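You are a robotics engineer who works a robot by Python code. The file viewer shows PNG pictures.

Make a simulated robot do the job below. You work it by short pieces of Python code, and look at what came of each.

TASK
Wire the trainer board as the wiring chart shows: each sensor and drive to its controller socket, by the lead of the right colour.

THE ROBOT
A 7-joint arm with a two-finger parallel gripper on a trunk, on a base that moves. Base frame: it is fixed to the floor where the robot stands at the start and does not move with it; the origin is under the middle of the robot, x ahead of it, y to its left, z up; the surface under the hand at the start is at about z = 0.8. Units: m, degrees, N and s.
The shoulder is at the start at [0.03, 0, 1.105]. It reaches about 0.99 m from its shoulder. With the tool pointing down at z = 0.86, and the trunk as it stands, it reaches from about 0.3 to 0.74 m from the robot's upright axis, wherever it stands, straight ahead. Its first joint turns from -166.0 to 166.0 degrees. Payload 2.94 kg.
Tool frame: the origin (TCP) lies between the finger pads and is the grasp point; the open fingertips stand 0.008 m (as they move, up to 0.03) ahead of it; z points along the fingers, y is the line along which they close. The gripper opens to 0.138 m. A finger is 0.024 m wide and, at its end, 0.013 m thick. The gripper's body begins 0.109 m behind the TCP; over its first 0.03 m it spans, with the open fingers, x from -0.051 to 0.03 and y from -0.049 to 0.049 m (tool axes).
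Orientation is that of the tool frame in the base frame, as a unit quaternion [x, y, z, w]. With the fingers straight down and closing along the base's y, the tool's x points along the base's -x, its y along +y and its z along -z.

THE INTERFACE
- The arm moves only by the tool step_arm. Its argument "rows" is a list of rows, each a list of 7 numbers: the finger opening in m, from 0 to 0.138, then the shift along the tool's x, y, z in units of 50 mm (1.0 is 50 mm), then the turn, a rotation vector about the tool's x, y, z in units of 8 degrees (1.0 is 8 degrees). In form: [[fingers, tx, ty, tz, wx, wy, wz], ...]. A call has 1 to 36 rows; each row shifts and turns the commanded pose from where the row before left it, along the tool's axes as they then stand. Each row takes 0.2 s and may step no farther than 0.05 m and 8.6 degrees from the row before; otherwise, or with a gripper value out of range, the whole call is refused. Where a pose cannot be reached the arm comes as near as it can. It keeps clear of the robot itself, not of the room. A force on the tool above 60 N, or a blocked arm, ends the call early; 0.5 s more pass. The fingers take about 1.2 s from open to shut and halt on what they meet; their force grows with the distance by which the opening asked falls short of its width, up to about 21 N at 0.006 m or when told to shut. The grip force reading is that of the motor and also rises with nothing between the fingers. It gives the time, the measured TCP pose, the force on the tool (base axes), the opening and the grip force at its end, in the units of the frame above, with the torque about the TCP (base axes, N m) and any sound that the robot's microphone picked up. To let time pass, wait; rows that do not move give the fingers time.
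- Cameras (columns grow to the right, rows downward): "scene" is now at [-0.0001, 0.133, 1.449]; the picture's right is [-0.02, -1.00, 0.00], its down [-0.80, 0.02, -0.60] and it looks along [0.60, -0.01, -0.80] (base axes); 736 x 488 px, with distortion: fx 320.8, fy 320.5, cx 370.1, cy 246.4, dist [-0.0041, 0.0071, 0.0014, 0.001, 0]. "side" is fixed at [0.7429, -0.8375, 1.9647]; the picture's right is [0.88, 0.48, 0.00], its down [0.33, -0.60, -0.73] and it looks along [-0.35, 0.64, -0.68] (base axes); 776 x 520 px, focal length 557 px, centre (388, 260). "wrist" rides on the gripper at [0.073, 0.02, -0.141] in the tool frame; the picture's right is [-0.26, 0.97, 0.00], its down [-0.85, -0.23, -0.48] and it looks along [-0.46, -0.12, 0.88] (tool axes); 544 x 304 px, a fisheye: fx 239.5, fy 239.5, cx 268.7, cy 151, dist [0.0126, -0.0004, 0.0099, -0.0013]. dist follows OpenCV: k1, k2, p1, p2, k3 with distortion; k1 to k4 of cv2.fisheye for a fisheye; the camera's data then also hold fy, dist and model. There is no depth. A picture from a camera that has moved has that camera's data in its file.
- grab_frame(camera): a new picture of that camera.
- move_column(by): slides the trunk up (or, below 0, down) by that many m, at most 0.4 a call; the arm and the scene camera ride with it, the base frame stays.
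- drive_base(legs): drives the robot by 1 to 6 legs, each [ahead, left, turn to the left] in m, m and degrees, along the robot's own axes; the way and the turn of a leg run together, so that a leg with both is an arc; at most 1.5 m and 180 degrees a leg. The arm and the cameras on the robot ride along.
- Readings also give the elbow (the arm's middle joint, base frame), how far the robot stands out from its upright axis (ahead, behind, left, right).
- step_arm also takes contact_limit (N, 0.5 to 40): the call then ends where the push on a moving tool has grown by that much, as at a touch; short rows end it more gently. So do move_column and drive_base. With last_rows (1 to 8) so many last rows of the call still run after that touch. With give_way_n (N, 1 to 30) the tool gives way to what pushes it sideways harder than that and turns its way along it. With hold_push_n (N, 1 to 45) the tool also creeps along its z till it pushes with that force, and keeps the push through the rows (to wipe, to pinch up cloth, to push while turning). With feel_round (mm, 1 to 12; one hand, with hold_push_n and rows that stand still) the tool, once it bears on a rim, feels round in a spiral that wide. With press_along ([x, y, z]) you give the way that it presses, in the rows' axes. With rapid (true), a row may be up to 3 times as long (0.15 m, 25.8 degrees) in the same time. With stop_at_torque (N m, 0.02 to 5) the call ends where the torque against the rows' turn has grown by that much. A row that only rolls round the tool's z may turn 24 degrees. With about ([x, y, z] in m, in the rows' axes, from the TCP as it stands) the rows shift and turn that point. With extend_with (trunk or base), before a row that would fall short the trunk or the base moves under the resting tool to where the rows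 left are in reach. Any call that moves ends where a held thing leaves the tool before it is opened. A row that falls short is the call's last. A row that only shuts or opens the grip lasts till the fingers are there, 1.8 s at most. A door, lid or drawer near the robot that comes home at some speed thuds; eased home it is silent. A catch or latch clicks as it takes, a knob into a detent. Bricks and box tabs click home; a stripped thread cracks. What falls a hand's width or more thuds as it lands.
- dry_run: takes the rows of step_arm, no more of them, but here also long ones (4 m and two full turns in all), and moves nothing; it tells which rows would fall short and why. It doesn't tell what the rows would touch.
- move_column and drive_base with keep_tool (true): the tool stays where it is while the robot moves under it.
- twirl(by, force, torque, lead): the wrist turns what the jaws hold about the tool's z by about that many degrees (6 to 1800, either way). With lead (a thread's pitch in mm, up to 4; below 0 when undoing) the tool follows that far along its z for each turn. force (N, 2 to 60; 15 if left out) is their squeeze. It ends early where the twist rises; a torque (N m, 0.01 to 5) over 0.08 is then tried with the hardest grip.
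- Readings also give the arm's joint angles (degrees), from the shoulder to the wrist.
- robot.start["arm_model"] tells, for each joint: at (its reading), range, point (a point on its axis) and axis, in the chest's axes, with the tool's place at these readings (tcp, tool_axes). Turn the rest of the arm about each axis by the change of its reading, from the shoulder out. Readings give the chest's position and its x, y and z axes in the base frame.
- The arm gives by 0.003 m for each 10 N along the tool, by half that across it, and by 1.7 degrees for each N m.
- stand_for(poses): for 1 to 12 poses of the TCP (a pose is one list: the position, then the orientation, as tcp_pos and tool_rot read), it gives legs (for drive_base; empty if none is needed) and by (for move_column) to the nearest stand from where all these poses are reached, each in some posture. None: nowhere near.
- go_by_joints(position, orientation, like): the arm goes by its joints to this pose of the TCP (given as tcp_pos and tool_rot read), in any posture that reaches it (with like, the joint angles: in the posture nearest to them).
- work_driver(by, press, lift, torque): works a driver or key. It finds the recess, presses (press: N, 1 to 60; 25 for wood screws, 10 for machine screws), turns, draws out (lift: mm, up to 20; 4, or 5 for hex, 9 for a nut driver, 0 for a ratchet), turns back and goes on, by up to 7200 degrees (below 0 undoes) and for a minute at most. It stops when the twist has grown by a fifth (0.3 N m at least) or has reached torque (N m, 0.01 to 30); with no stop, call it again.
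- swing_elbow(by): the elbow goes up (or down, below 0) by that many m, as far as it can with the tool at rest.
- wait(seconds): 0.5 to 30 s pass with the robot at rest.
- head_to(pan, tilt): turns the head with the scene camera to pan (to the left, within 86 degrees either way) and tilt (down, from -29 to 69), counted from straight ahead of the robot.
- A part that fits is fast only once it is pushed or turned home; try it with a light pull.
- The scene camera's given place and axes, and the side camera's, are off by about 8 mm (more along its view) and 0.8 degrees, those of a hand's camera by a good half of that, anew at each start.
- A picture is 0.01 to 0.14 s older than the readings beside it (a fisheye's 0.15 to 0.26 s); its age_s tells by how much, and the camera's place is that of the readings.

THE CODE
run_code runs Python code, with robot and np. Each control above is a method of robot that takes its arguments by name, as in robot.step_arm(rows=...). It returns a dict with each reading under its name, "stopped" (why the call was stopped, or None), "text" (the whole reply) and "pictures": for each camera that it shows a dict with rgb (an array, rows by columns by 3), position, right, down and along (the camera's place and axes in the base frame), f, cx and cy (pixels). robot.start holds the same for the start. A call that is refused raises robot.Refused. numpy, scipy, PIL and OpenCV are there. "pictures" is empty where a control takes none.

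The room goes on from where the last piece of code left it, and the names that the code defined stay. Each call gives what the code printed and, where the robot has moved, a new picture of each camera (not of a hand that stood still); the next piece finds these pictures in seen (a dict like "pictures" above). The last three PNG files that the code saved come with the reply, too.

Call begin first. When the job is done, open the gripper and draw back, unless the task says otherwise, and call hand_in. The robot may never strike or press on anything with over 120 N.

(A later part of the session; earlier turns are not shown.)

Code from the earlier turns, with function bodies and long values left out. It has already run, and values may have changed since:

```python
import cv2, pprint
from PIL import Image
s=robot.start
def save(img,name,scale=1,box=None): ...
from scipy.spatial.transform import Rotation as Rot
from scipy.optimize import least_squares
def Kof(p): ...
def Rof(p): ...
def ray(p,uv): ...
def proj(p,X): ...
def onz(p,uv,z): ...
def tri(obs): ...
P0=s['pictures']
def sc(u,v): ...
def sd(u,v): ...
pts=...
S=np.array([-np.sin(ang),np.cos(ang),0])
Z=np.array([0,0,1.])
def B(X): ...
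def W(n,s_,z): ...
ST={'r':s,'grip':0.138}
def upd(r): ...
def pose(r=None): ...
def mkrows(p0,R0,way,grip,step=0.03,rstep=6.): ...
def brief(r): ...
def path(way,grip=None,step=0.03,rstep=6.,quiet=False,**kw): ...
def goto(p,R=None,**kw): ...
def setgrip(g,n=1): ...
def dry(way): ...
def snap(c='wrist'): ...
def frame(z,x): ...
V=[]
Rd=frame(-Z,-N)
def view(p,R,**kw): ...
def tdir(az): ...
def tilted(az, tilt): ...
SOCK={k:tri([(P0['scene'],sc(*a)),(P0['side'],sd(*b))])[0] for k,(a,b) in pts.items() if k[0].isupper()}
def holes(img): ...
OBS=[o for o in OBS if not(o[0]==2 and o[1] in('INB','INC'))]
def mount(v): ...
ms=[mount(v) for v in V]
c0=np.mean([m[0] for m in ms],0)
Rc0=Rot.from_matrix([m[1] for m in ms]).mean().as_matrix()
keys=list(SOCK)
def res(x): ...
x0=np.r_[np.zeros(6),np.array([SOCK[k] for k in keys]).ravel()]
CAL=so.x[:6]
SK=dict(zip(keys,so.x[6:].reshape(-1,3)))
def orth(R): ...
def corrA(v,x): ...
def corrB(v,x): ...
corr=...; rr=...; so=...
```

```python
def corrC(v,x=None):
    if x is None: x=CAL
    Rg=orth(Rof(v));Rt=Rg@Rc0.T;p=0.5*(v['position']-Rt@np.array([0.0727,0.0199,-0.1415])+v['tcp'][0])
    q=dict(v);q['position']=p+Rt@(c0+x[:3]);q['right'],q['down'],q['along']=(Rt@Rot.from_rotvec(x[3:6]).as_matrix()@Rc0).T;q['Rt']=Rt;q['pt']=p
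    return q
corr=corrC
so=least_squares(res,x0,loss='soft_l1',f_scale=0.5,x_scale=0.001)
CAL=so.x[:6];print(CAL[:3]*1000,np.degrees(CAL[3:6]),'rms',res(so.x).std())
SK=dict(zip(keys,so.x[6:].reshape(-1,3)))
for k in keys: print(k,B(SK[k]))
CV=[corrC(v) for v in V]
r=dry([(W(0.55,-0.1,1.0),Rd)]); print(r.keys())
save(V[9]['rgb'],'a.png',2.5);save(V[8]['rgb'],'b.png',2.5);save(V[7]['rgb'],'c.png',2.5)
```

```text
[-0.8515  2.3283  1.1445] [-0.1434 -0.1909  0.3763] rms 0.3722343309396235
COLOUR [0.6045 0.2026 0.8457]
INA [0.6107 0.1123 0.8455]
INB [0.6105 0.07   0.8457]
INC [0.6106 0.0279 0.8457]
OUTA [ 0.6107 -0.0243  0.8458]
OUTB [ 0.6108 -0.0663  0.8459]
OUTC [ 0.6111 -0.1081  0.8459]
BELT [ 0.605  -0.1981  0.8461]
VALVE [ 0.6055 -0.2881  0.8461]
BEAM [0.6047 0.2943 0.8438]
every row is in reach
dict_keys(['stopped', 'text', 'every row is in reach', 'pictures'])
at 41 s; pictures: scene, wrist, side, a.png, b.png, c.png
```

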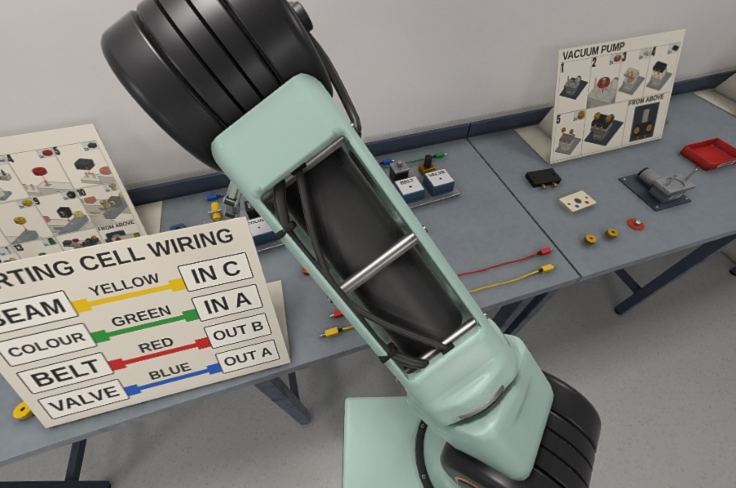

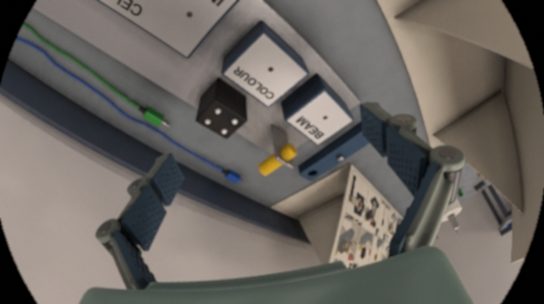

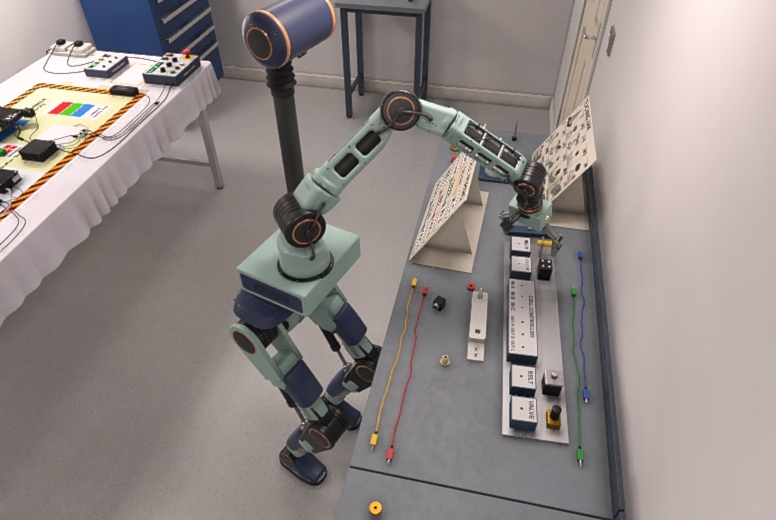

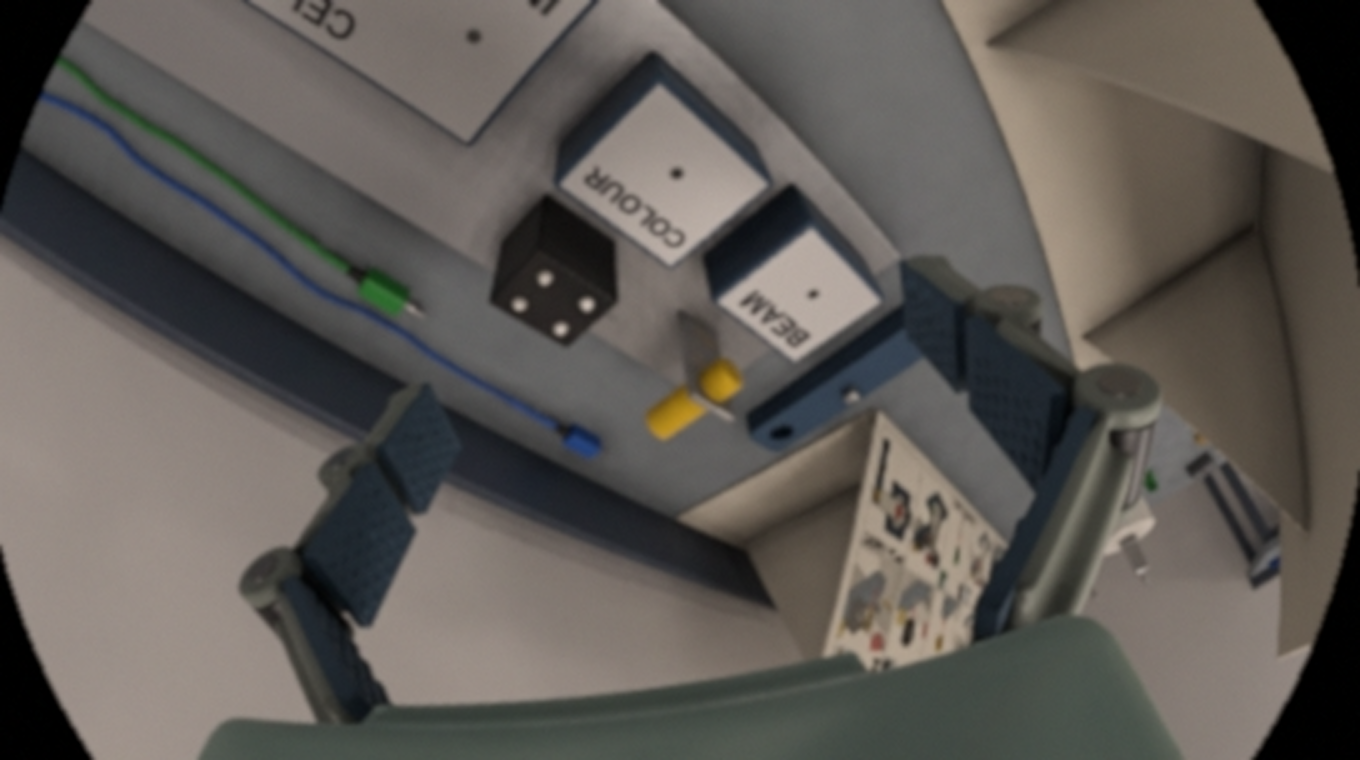

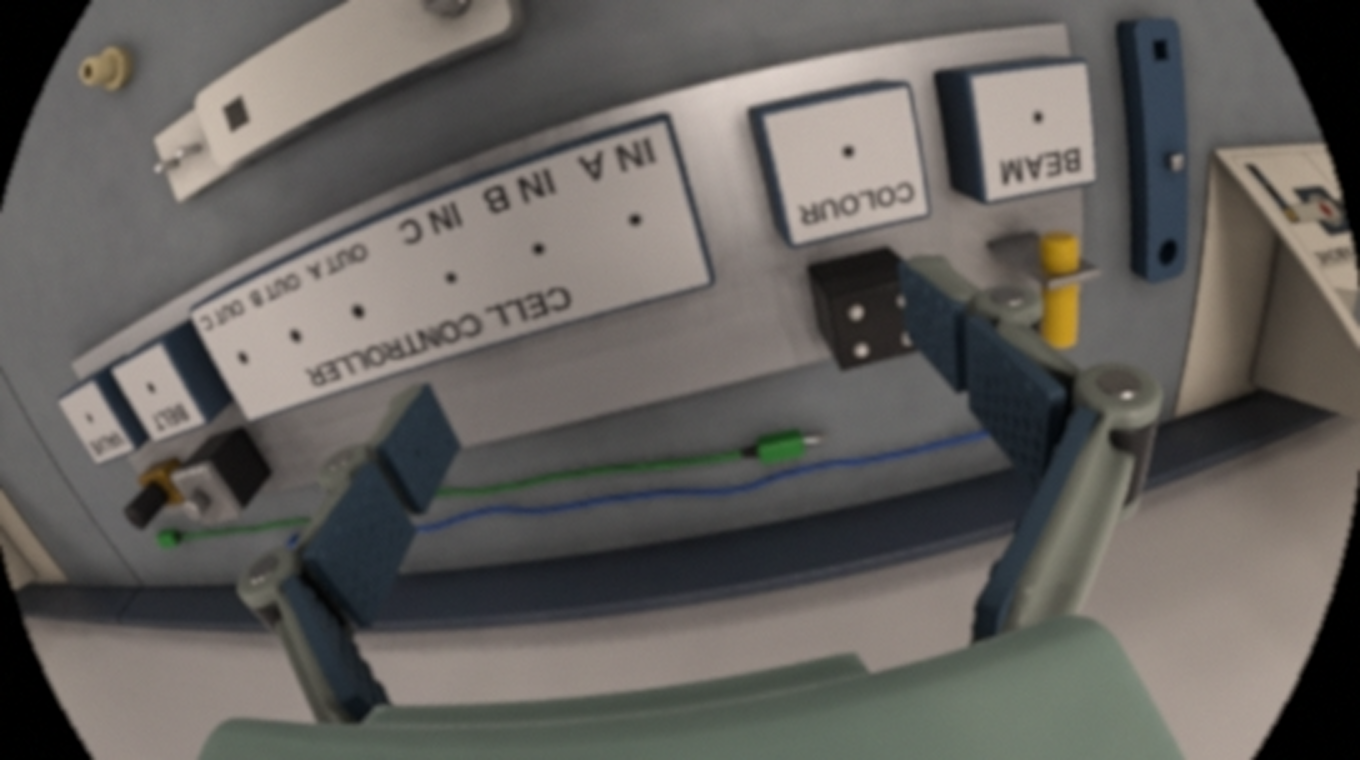

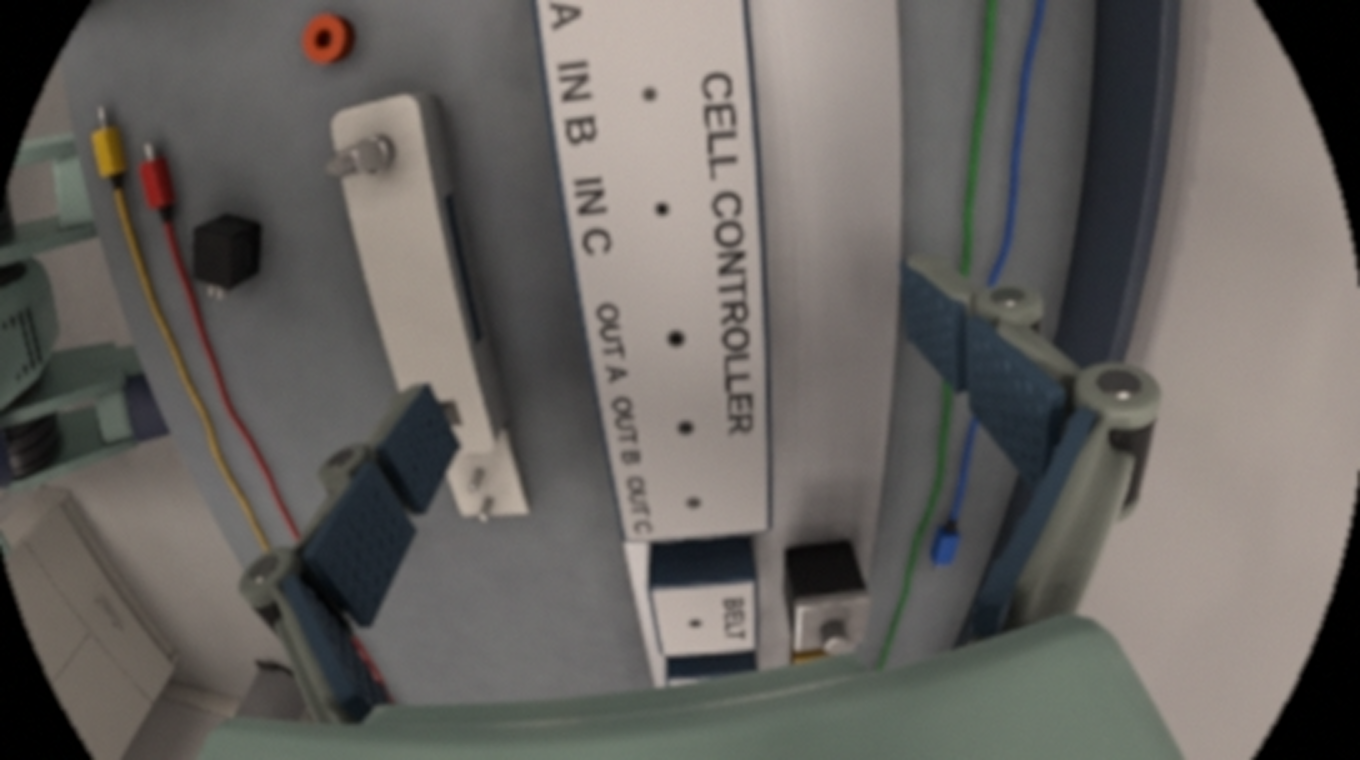

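```python
def corrG(p,x):
    # correction in the camera's own axes
    R=orth(Rof(p));q=dict(p);q['position']=p['position']+R@x[:3];q['right'],q['down'],q['along']=(R@Rot.from_rotvec(x[3:6]).as_matrix()).T;return q
def w25(u,v): return ((u+.5)/2.5-.5,(v+.5)/2.5-.5)
def w2(u,v): return ((u+.5)/2-.5,(v+.5)/2-.5)
# extra tie points
ex={'gL':([(CV[9],w25(384,293)),(CV[8],w25(780,446)),(CV[0],w25(938,512))],sc(373,282),sd(894,326)),
'bR':([(CV[7],w25(945,546)),(CV[1],w25(787,552)),(CV[3],w2(254,283)),(CV[6],w2(754,184))],sc(829,166),sd(944,735)),
'gR':([(CV[1],w25(529,571)),(CV[3],w2(108,108)),(CV[6],w2(646,318))],sc(1039,140),sd(921,978)),
'bL':([(CV[9],w25(582,441)),(CV[4],w2(466,371))],sc(127,309),sd(921,181)),
'yL':([(CV[7],w25(108,152)),(CV[4],w2(961,88)),(CV[3],w2(1010,154))],(332,332),sd(257,290)),
'rL':([(CV[7],w25(156,182)),(CV[4],w2(934,68)),(CV[3],w2(975,152))],(339,313),sd(299,324)),
'yR':([(CV[2],w25(484,117)),(CV[6],w2(170,364))],(547,269),sd(95,917)),
'rR':([(CV[2],w25(454,250)),(CV[6],w2(216,375))],(545,251),sd(160,975))}
PL={}
for k,(o,a,b) in ex.items():
    PL[k],e=tri(o);print(k,B(PL[k]),e)
def fitcam(p,X,uv):
    f=lambda x: np.r_[(proj(corrG(p,x),X)-np.array(uv)).ravel()/0.5,x[:3]/0.008,x[3:]/0.012]
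    so=least_squares(f,np.zeros(6),loss='soft_l1');print(so.x[:3]*1000,np.degrees(so.x[3:]),(so.fun[:-6]*0.5).std());return so.x
ks=[k for k in pts if k[0].isupper()]
X=[SK[k] for k in ks]+[PL[k] for k in ex]
XSC=fitcam(P0['scene'],X,[sc(*pts[k][0]) for k in ks]+[ex[k][1] for k in ex])
XSD=fitcam(P0['side'],X,[sd(*pts[k][1]) for k in ks]+[ex[k][2] for k in ex])
SC0=corrG(P0['scene'],XSC);SD0=corrG(P0['side'],XSD)
for k,(o,a,b) in ex.items():
    PL[k],e=tri(o+[(SC0,a),(SD0,b)]);print(k,B(PL[k]))
def T(o,name):
    X,e=tri(o);print(name,B(X),e);return X
T([(SC0,(245,217)),(SD0,(464,185))],'chart top right?')
T([(SC0,(290,361)),(SD0,(409,262))],'chart bottom right')
T([(SC0,(45,428)),(SD0,(436,183))],'chart bottom left')
T([(SC0,(94,124)),(SD0,(596,160))],'chart2 top right')
T([(CV[9],w25(553,305)),(SC0,sc(294,332)),(SD0,sd(785,214))],'colour sensor top')
T([(CV[9],w25(722,376)),(CV[8],w25(1060,238)),(SD0,sd(752,131))],'beam front')
T([(CV[9],w25(660,425)),(CV[8],w25(1060,343)),(SD0,sd(821,136))],'beam back')
T([(CV[1],w25(783,517)),(SC0,sc(878,170)),(SD0,sd(819,657))],'motor top')
T([(CV[1],w25(598,545)),(SC0,sc(993,147)),(SD0,sd(826,795))],'valve top')
for uv in [(589,228),(600,380),(611,515)]: print('back side',B(onz(SD0,uv,0.803)))
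for uv in [(434,160),(409,262),(380,365),(351,467)]: print('edge side',B(onz(SD0,uv,0.803)))
save(P0['side']['rgb'],'a.png',5,(400,90,630,290))
save(robot.grab_frame(camera='side')['pictures']['side']['rgb'],'b.png',5,(400,90,630,290))
```

```text
gL [0.7656 0.1494 0.8061] [array([-0.5, -0. ]), array([-0.1,  0.5]), array([ 0.4, -0.7])]
bR [ 0.7661 -0.1992  0.8071] [array([ 0.1, -0.3]), array([0.1, 0.3]), array([-0.2,  0.4]), array([-0.9, -0. ])]
gR [ 0.7378 -0.3622  0.8089] [array([-0. ,  0.1]), array([-0.2,  0.4]), array([-0.4, -0.2])]
bL [0.7977 0.3138 0.8061] [array([-0. ,  0.1]), array([ 0., -0.])]
yL [0.3078 0.1104 0.809 ] [array([0.2, 0.1]), array([-0.4,  0. ]), array([ 0.5, -0.2])]
rL [0.3417 0.0835 0.8082] [array([0.3, 0.1]), array([-0.4, -0.1]), array([ 0.6, -0.1])]
yR [ 0.2816 -0.4005  0.8088] [array([ 0.1, -0.3]), array([0.1, 0.1])]
rR [ 0.3228 -0.4282  0.8087] [array([ 0.3, -0.6]), array([0.2, 0.2])]
[ 1.4844  1.3724 11.7231] [-0.2944 -0.2233 -0.2231] 0.2919463098068556
[-5.203   0.0681  3.1198] [-0.0204  0.1162  0.1519] 0.27074774326182965
gL [0.7634 0.149  0.8082]
bR [ 0.7657 -0.1986  0.808 ]
gR [ 0.738  -0.3621  0.8087]
bL [0.7969 0.3131 0.8067]
yL [0.3074 0.1104 0.8089]
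rL [0.3416 0.0836 0.808 ]
yR [ 0.2808 -0.4002  0.8086]
rR [ 0.3228 -0.4281  0.8089]
chart top right? [0.4128 0.1915 1.0962] [array([-7.2, -6.9]), array([-3.5,  3.9])]
chart bottom right [0.2814 0.2028 0.8015] [array([0.2, 0.2]), array([ 0.1, -0.1])]
chart bottom left [0.3201 0.6253 0.8034] [array([-1.2, -0.6]), array([-0.4,  0.4])]
chart2 top right [0.7952 0.445  1.0631] [array([-0.8, -0.6]), array([-0.2,  0.5])]
colour sensor top [0.679  0.2017 0.8573] [array([-1. ,  0.2]), array([-0.3,  0.1]), array([-0.2,  0. ])]
beam front [0.6595 0.2926 0.8567] [array([ 2.1, -0.6]), array([-1.1,  2. ]), array([ 0.1, -0.1])]
beam back [0.7109 0.2964 0.855 ] [array([-0.6,  0.6]), array([ 0.1, -1. ]), array([0. , 0.1])]
motor top [ 0.6804 -0.1971  0.8678] [array([-0.1,  1.3]), array([0.1, 0.6]), array([-0. , -0.1])]
valve top [ 0.6811 -0.2871  0.861 ] [array([0.7, 1.7]), array([0.5, 0.8]), array([ 0.1, -0.2])]
back side [0.8386 0.4561 0.803 ]
back side [ 0.8066 -0.1485  0.803 ]
back side [ 0.7913 -0.4854  0.803 ]
edge side [0.2988 0.7779 0.803 ]
edge side [0.2812 0.2008 0.803 ]
edge side [ 0.2598 -0.1914  0.803 ]
edge side [ 0.244 -0.47   0.803]
at 41 s; pictures: a.png, b.png
```

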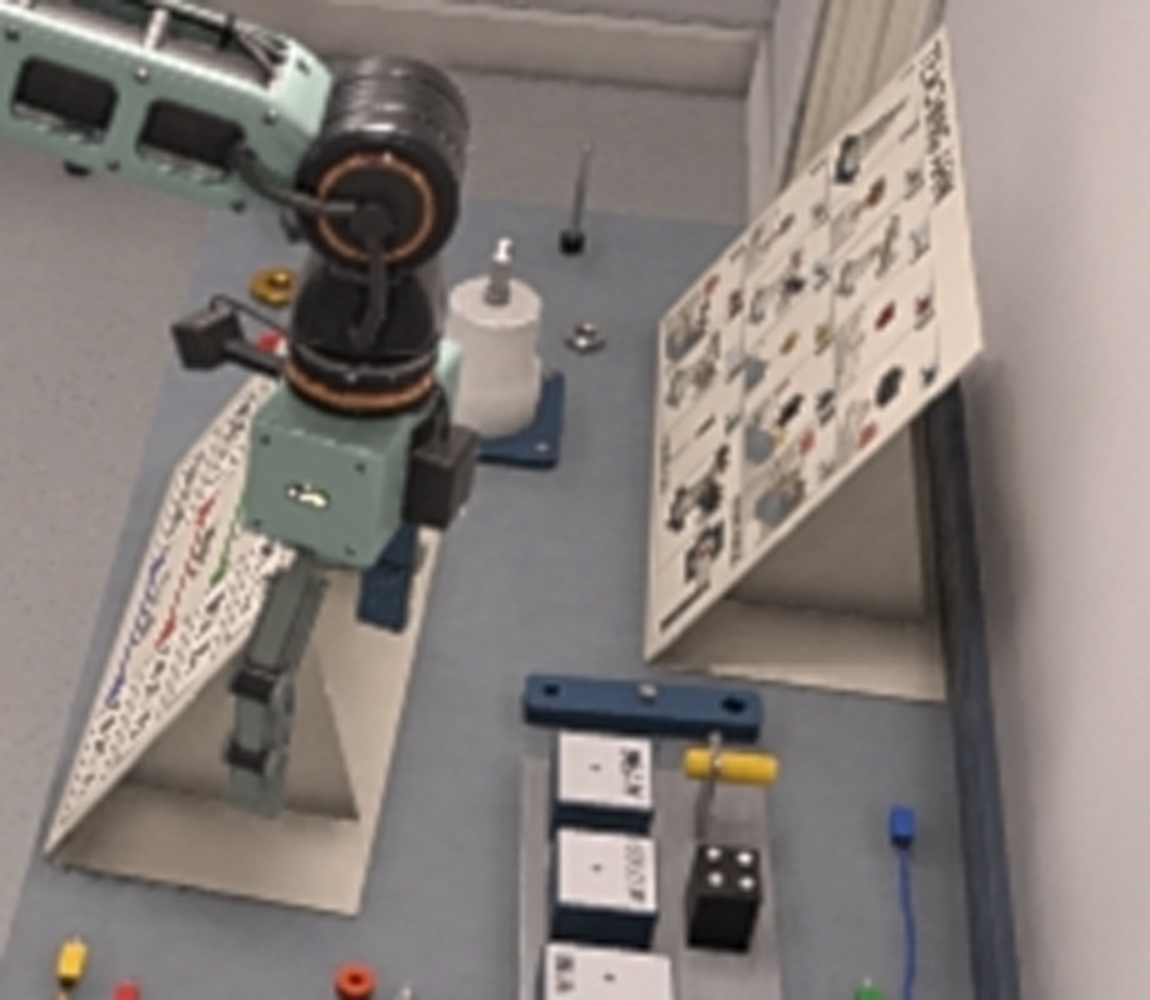

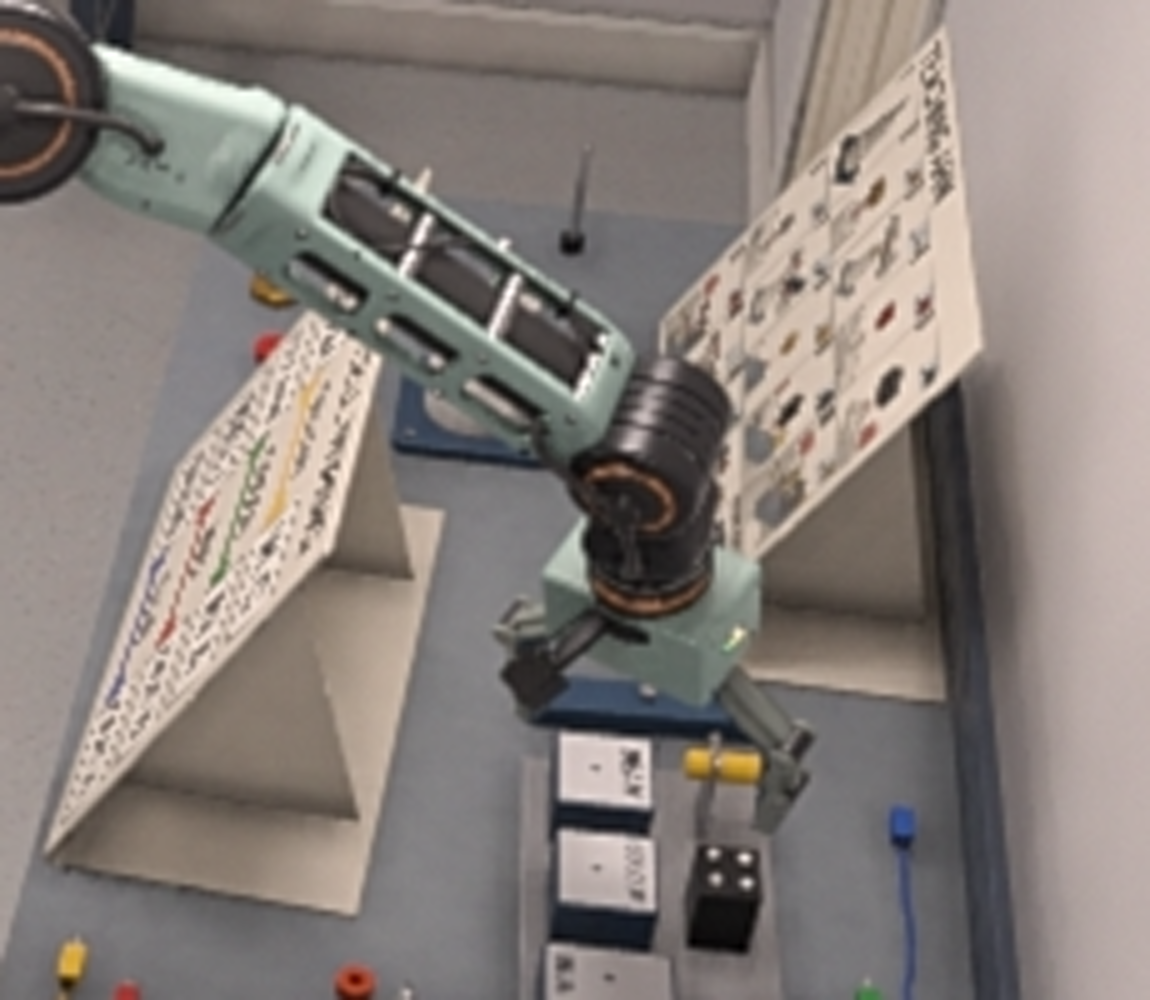

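```python
AM=s['arm_model'];Q0=np.array(AM['at']);AP=np.array(AM['point']);AA=np.array(AM['axis']);AA/=np.linalg.norm(AA,axis=1)[:,None];QR=np.array(AM['range'])
TA=orth(np.array(AM['tool_axes']).T)
def fk(q,chest=None):
    if chest is None: chest=(np.array(ST['r']['chest position']),np.array(ST['r']['chest axes']).T)
    R=chest[1].copy();t=chest[0].copy();P=[];A=[]
    for i in range(7):
        P.append(R@AP[i]+t);A.append(R@AA[i])
        Ri=Rot.from_rotvec(AA[i]*np.radians(q[i]-Q0[i])).as_matrix()
        t=t+R@(AP[i]-Ri@AP[i]);R=R@Ri
    return R@np.array(AM['tcp'])+t,R@TA,np.array(P),np.array(A)
def chest_at(n,s_,z=1.104,head=19.3):
    return (W(n,s_,z),Rot.from_euler('z',head,degrees=True).as_matrix())
def ik(p,R,q0,chest=None,w3=0.3):
    def f(q):
        pp,RR,P,A=fk(q,chest)
        return np.r_[(pp-p)*1000,np.degrees(Rot.from_matrix(RR.T@R).as_rotvec())*3,w3*0.03*q[2],0.002*(q-q0)]
    so=least_squares(f,np.clip(q0,QR[:,0]+1,QR[:,1]-1),bounds=(QR[:,0],QR[:,1]))
    return so.x,np.linalg.norm(so.fun[:6])
pp,RR,P,A=fk(ST['r']['joint angles']);print(pp,ST['r']['tcp_pos'],np.array([B(x) for x in P]))
r=goto(W(0.56,-0.05,1.03),tilted(30,0));print(B(r['elbow']))
r=upd(robot.swing_elbow(by=0.1));brief(r);print(B(r['elbow']))
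r=goto(W(0.40,-0.35,1.0),tilted(0,0));print(B(r['elbow']))
```

```text
[0.5169 0.3921 0.9411] [0.519, 0.393, 0.9403] [[ 0.0268 -0.0106  0.9654]
 [ 0.0268 -0.0106  1.1054]
 [ 0.0867  0.0328  1.1841]
 [ 0.2544  0.1304  1.3485]
 [ 0.3674  0.1366  1.318 ]
 [ 0.5717  0.12    1.1973]
 [ 0.5835  0.1404  1.1314]]
t 43.1 tcp [0.5447 0.1381 1.0303] B [ 0.5597 -0.0497  1.0303] z [ 0.001  0.003 -1.   ] F [0.7, 1.0, 0.0] gap 0.1373 gf 0.1 J [-50.2, 37.6, -54.0, 85.5, 31.3, 72.8, -56.5] stop None
   >> joints allow a turn about the tool's z of: [250.0, -130.0]
[0.2452 0.0853 1.3773]
t 44.2 tcp [0.5449 0.1379 1.03  ] B [ 0.5599 -0.0499  1.03  ] z [ 0.002  0.001 -1.   ] F [-0.3, -0.4, 1.1] gap 0.1373 gf 0.1 J [-34.0, 29.8, -27.2, 85.6, 14.2, 67.9, -44.5] stop None
   >> out of reach, approached as far as the arm can: row 1
[0.2308 0.0322 1.3999]
t 47.1 tcp [ 0.4952 -0.1993  0.9977] B [ 0.4015 -0.3518  0.9977] z [-0.003  0.006 -1.   ] F [0.3, -0.2, -0.4] gap 0.1373 gf 0.0 J [-3.6, 29.9, -36.7, 94.2, 19.9, 62.9, -58.5] stop None
   >> joints allow a turn about the tool's z of: [260.0, -130.0]
[ 0.2177 -0.0858  1.4057]
at 47 s; pictures: scene, wrist, side
```

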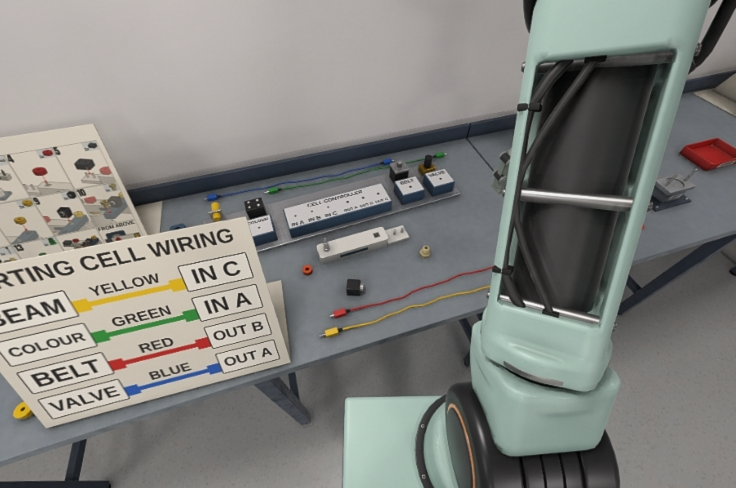

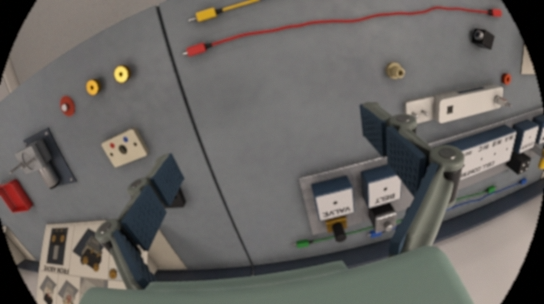

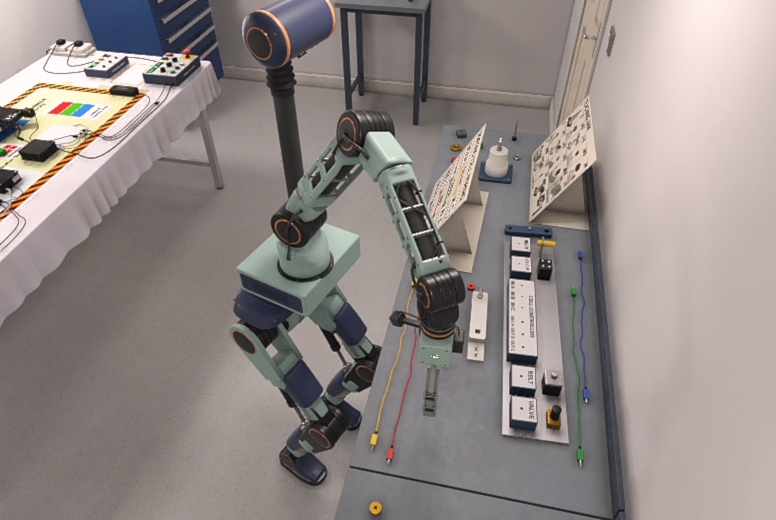

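```python
def pickR(az,t): return tilted(az+180,-t)
setgrip(0.014)
def touch(d,lim=3,st=0.002,**kw):
    p,R=pose()
    return path([(p-d*Z,R)],step=st,contact_limit=lim,**kw)
goto(W(0.44,-0.36,0.85),tilted(90,0))
r=touch(0.03,3,0.001)
r=upd(robot.wait(seconds=0.5));brief(r)
goto(W(0.44,-0.36,0.87))
goto(W(0.44,-0.38,0.855),pickR(-90,45))
r=touch(0.035,3,0.001)
r=upd(robot.wait(seconds=0.5));brief(r);print(r['wrist_torque'])
a=snap('side');c=snap('wrist')
save(a['rgb'],'a.png',6,(350,300,520,480));save(c['rgb'],'c.png',2.5)
```

```text
t 48.4 tcp [ 0.4954 -0.1991  0.9973] B [ 0.4018 -0.3516  0.9973] z [-0.003  0.004 -1.   ] F [0.1, 0.2, -0.6] gap 0.0132 gf 0.0 J [-3.8, 29.9, -36.7, 94.3, 19.7, 62.7, -58.2] stop None
   >> mean force: [0.01, 0.11, 0.04] | joints allow a turn about the tool's z of: [260.0, -130.0]
t 51.8 tcp [ 0.5322 -0.1948  0.8524] B [ 0.4379 -0.3598  0.8524] z [-0.004 -0.002 -1.   ] F [-0.1, 0.5, 0.1] gap 0.0134 gf 0.0 J [12.4, 43.2, -12.2, 92.4, 11.3, 45.8, -138.5] stop None
   >> joints allow a turn about the tool's z of: [350.0, -80.0]
t 57.6 tcp [ 0.5331 -0.1946  0.8282] B [ 0.4388 -0.3599  0.8282] z [-0.004 -0.002 -1.   ] F [0.3, -0.5, 0.9] gap 0.0129 gf 0.1 J [12.9, 45.5, -11.3, 92.5, 11.5, 43.2, -138.5] stop stopped in row 26: the force on the tool changed by as much as was asked; the commanded pose now lies on the row's line, as far along as the tool got
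   >> joints allow a turn about the tool's z of: [350.0, -80.0] | stopped in row 26: the force on the tool changed by as much as was asked; the commanded pose now lies on the row's line, as far along as the tool got
t 58.1 tcp [ 0.5331 -0.1946  0.8282] B [ 0.4388 -0.3599  0.8282] z [-0.004 -0.002 -1.   ] F [0.3, -0.6, 0.5] gap 0.0129 gf 0.0 J [12.9, 45.5, -11.3, 92.5, 11.5, 43.2, -138.5] stop None
   >> mean force: [-0.15, -0.24, 0.38]
t 58.9 tcp [ 0.5332 -0.1949  0.8699] B [ 0.4388 -0.3602  0.8699] z [ 0.001 -0.006 -1.   ] F [0.8, 0.4, -0.4] gap 0.0139 gf 0.0 J [12.7, 41.2, -11.7, 92.4, 10.2, 47.4, -137.6] stop None
   >> joints allow a turn about the tool's z of: [350.0, -80.0]
t 60.9 tcp [ 0.5415 -0.2143  0.8563] B [ 0.4402 -0.3812  0.8563] z [ 0.234 -0.667 -0.707] F [0.3, 0.0, -1.0] gap 0.0133 gf 0.1 J [-36.7, 58.1, -52.2, 112.2, -8.1, 11.5, -94.4] stop None
   >> joints allow a turn about the tool's z of: [330.0, -130.0]
t 67.3 tcp [ 0.5428 -0.2135  0.8287] B [ 0.4417 -0.3809  0.8287] z [ 0.233 -0.67  -0.705] F [0.1, 0.5, 0.9] gap 0.0138 gf 0.1 J [-35.9, 61.9, -50.7, 111.2, -7.3, 9.7, -92.4] stop stopped in row 30: the force on the tool changed by as much as was asked; the commanded pose now lies on the row's line, as far along as the tool got
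   >> joints allow a turn about the tool's z of: [330.0, -130.0] | stopped in row 30: the force on the tool changed by as much as was asked; the commanded pose now lies on the row's line, as far along as the tool got
t 67.8 tcp [ 0.5428 -0.2135  0.8287] B [ 0.4417 -0.3809  0.8287] z [ 0.233 -0.668 -0.707] F [-0.7, 0.8, 0.1] gap 0.0138 gf 0.1 J [-35.9, 61.9, -50.6, 111.2, -7.3, 9.7, -92.4] stop None
   >> mean force: [0.07, 0.31, 0.59]
[0.04, -0.02, 0.0]
at 68 s; pictures: scene, wrist, side, a.png, c.png
```

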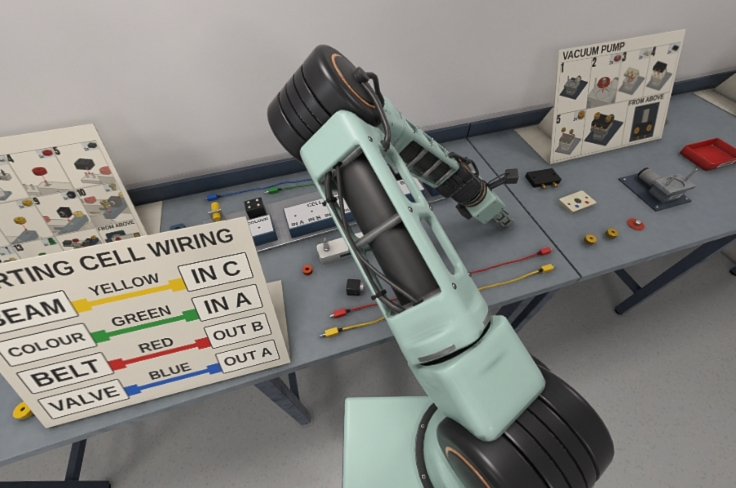

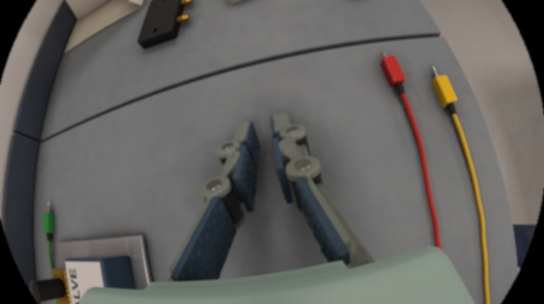

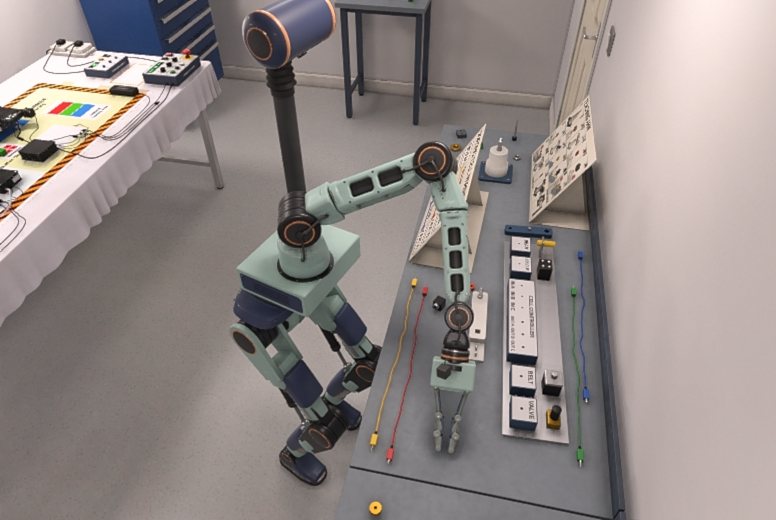

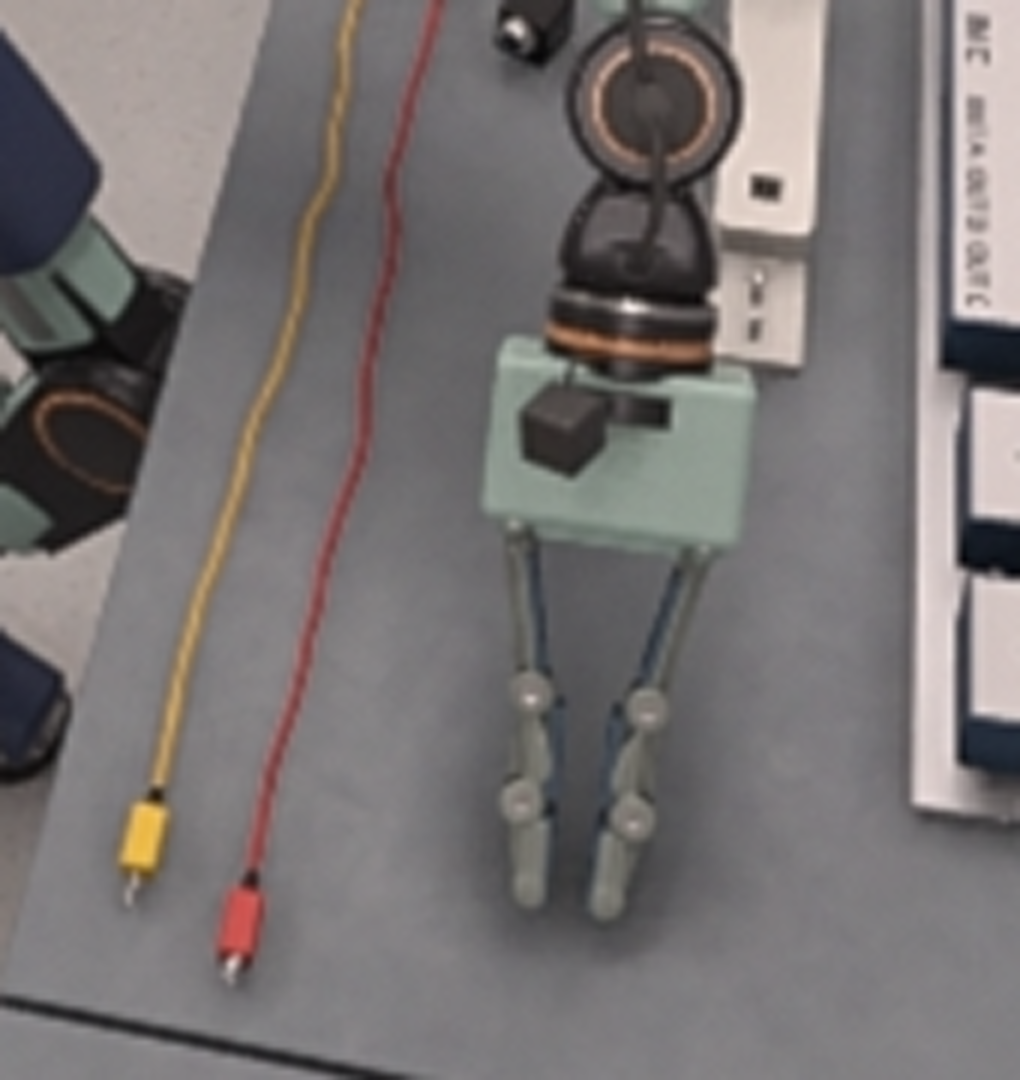

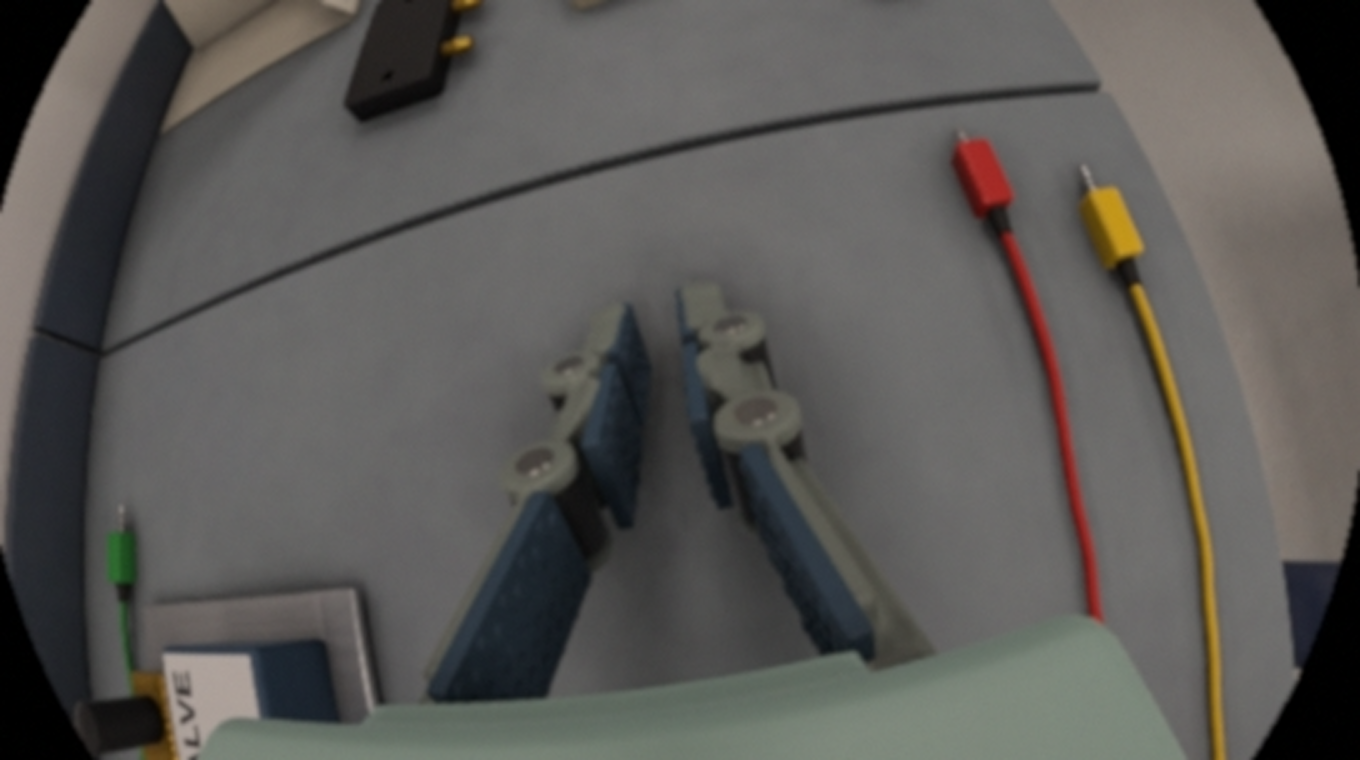

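```python
def look(c='wrist'):
    upd(robot.wait(seconds=0.5)); v=snap(c)
    if c=='wrist': return corrC(v)
    return corrG(v,XSC if c=='scene' else XSD)
def crop(v,X,half=30,scale=12,marks=None,lines=None):
    uv=proj(v,X);u0=int(round(uv[0]))-half;v0=int(round(uv[1]))-half
    im=cv2.copyMakeBorder(v['rgb'],200,200,200,200,cv2.BORDER_CONSTANT)[v0+200:v0+200+2*half,u0+200:u0+200+2*half]
    im=cv2.resize(im,None,fx=scale,fy=scale,interpolation=cv2.INTER_CUBIC).copy()
    tp=lambda P:tuple(int(round(x)) for x in (proj(v,P)-[u0,v0]+.5)*scale-.5)
    for a,b in (lines or []): cv2.line(im,tp(a),tp(b),(0,255,255),1,cv2.LINE_AA)
    for P in (marks or []): cv2.drawMarker(im,tp(P),(255,0,255),cv2.MARKER_CROSS,12,1)
    return im,(u0,v0,scale)
def unc(info,u,v): return (info[0]+(u+.5)/info[2]-.5,info[1]+(v+.5)/info[2]-.5)
def show(ims,name): Image.fromarray(np.hstack(ims)).save(name)
p,R=pose();goto(p+0.03*Z)
setgrip(0.08)
mid=(PL['rR']+PL['yR'])/2
goto(W(0.31,-0.38,0.85),pickR(-90,30));va=look()
goto(W(0.31,-0.36,0.85),pickR(-90,0));vb=look()
goto(W(0.36,-0.41,0.85),tilted(0,20));vc=look()
cs=[crop(v,mid,50,8) for v in (va,vb,vc)]
for c,n in zip(cs,'abc'): show([c[0]],n+'.png');print(c[1])
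```

```text
t 68.6 tcp [ 0.543  -0.2137  0.8581] B [ 0.4419 -0.3812  0.8581] z [ 0.235 -0.667 -0.708] F [-0.4, 0.5, 0.2] gap 0.0138 gf 0.1 J [-36.4, 57.7, -52.0, 112.0, -9.2, 11.8, -93.9] stop None
   >> joints allow a turn about the tool's z of: [330.0, -130.0]
t 69.6 tcp [ 0.5432 -0.2136  0.8585] B [ 0.4421 -0.3811  0.8585] z [ 0.235 -0.667 -0.708] F [-1.0, 0.3, -0.1] gap 0.08 gf 0.0 J [-36.5, 57.7, -52.0, 112.0, -9.2, 11.8, -93.9] stop None
   >> mean force: [-0.01, -0.14, 0.09] | joints allow a turn about the tool's z of: [330.0, -130.0]
t 71.1 tcp [ 0.4167 -0.2555  0.85  ] B [ 0.3088 -0.3789  0.85  ] z [ 0.169 -0.47  -0.866] F [0.0, -0.3, 0.2] gap 0.08 gf 0.0 J [-15.6, 37.3, -41.1, 129.7, -19.2, 2.2, -105.5] stop None
   >> joints allow a turn about the tool's z of: [360.0, -120.0]
t 73.1 tcp [ 0.4115 -0.2363  0.8499] B [ 0.3103 -0.359   0.8499] z [ 0.001  0.004 -1.   ] F [0.1, -0.4, -0.1] gap 0.08 gf 0.0 J [34.4, 32.5, 3.1, 112.7, -2.6, 34.9, -139.1] stop None
   >> joints allow a turn about the tool's z of: [360.0, -80.0]
t 77.2 tcp [ 0.4751 -0.2684  0.8499] B [ 0.3597 -0.4103  0.8499] z [ 0.318  0.105 -0.942] F [0.1, 0.5, -0.7] gap 0.08 gf 0.1 J [38.6, 36.3, -1.2, 109.4, 37.8, 28.8, -91.0] stop None
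   >> joints allow a turn about the tool's z of: [290.0, -160.0]
(221, 56, 8)
(207, 8, 8)
(182, -3, 8)
at 78 s; pictures: scene, wrist, side, a.png, b.png, c.png
```

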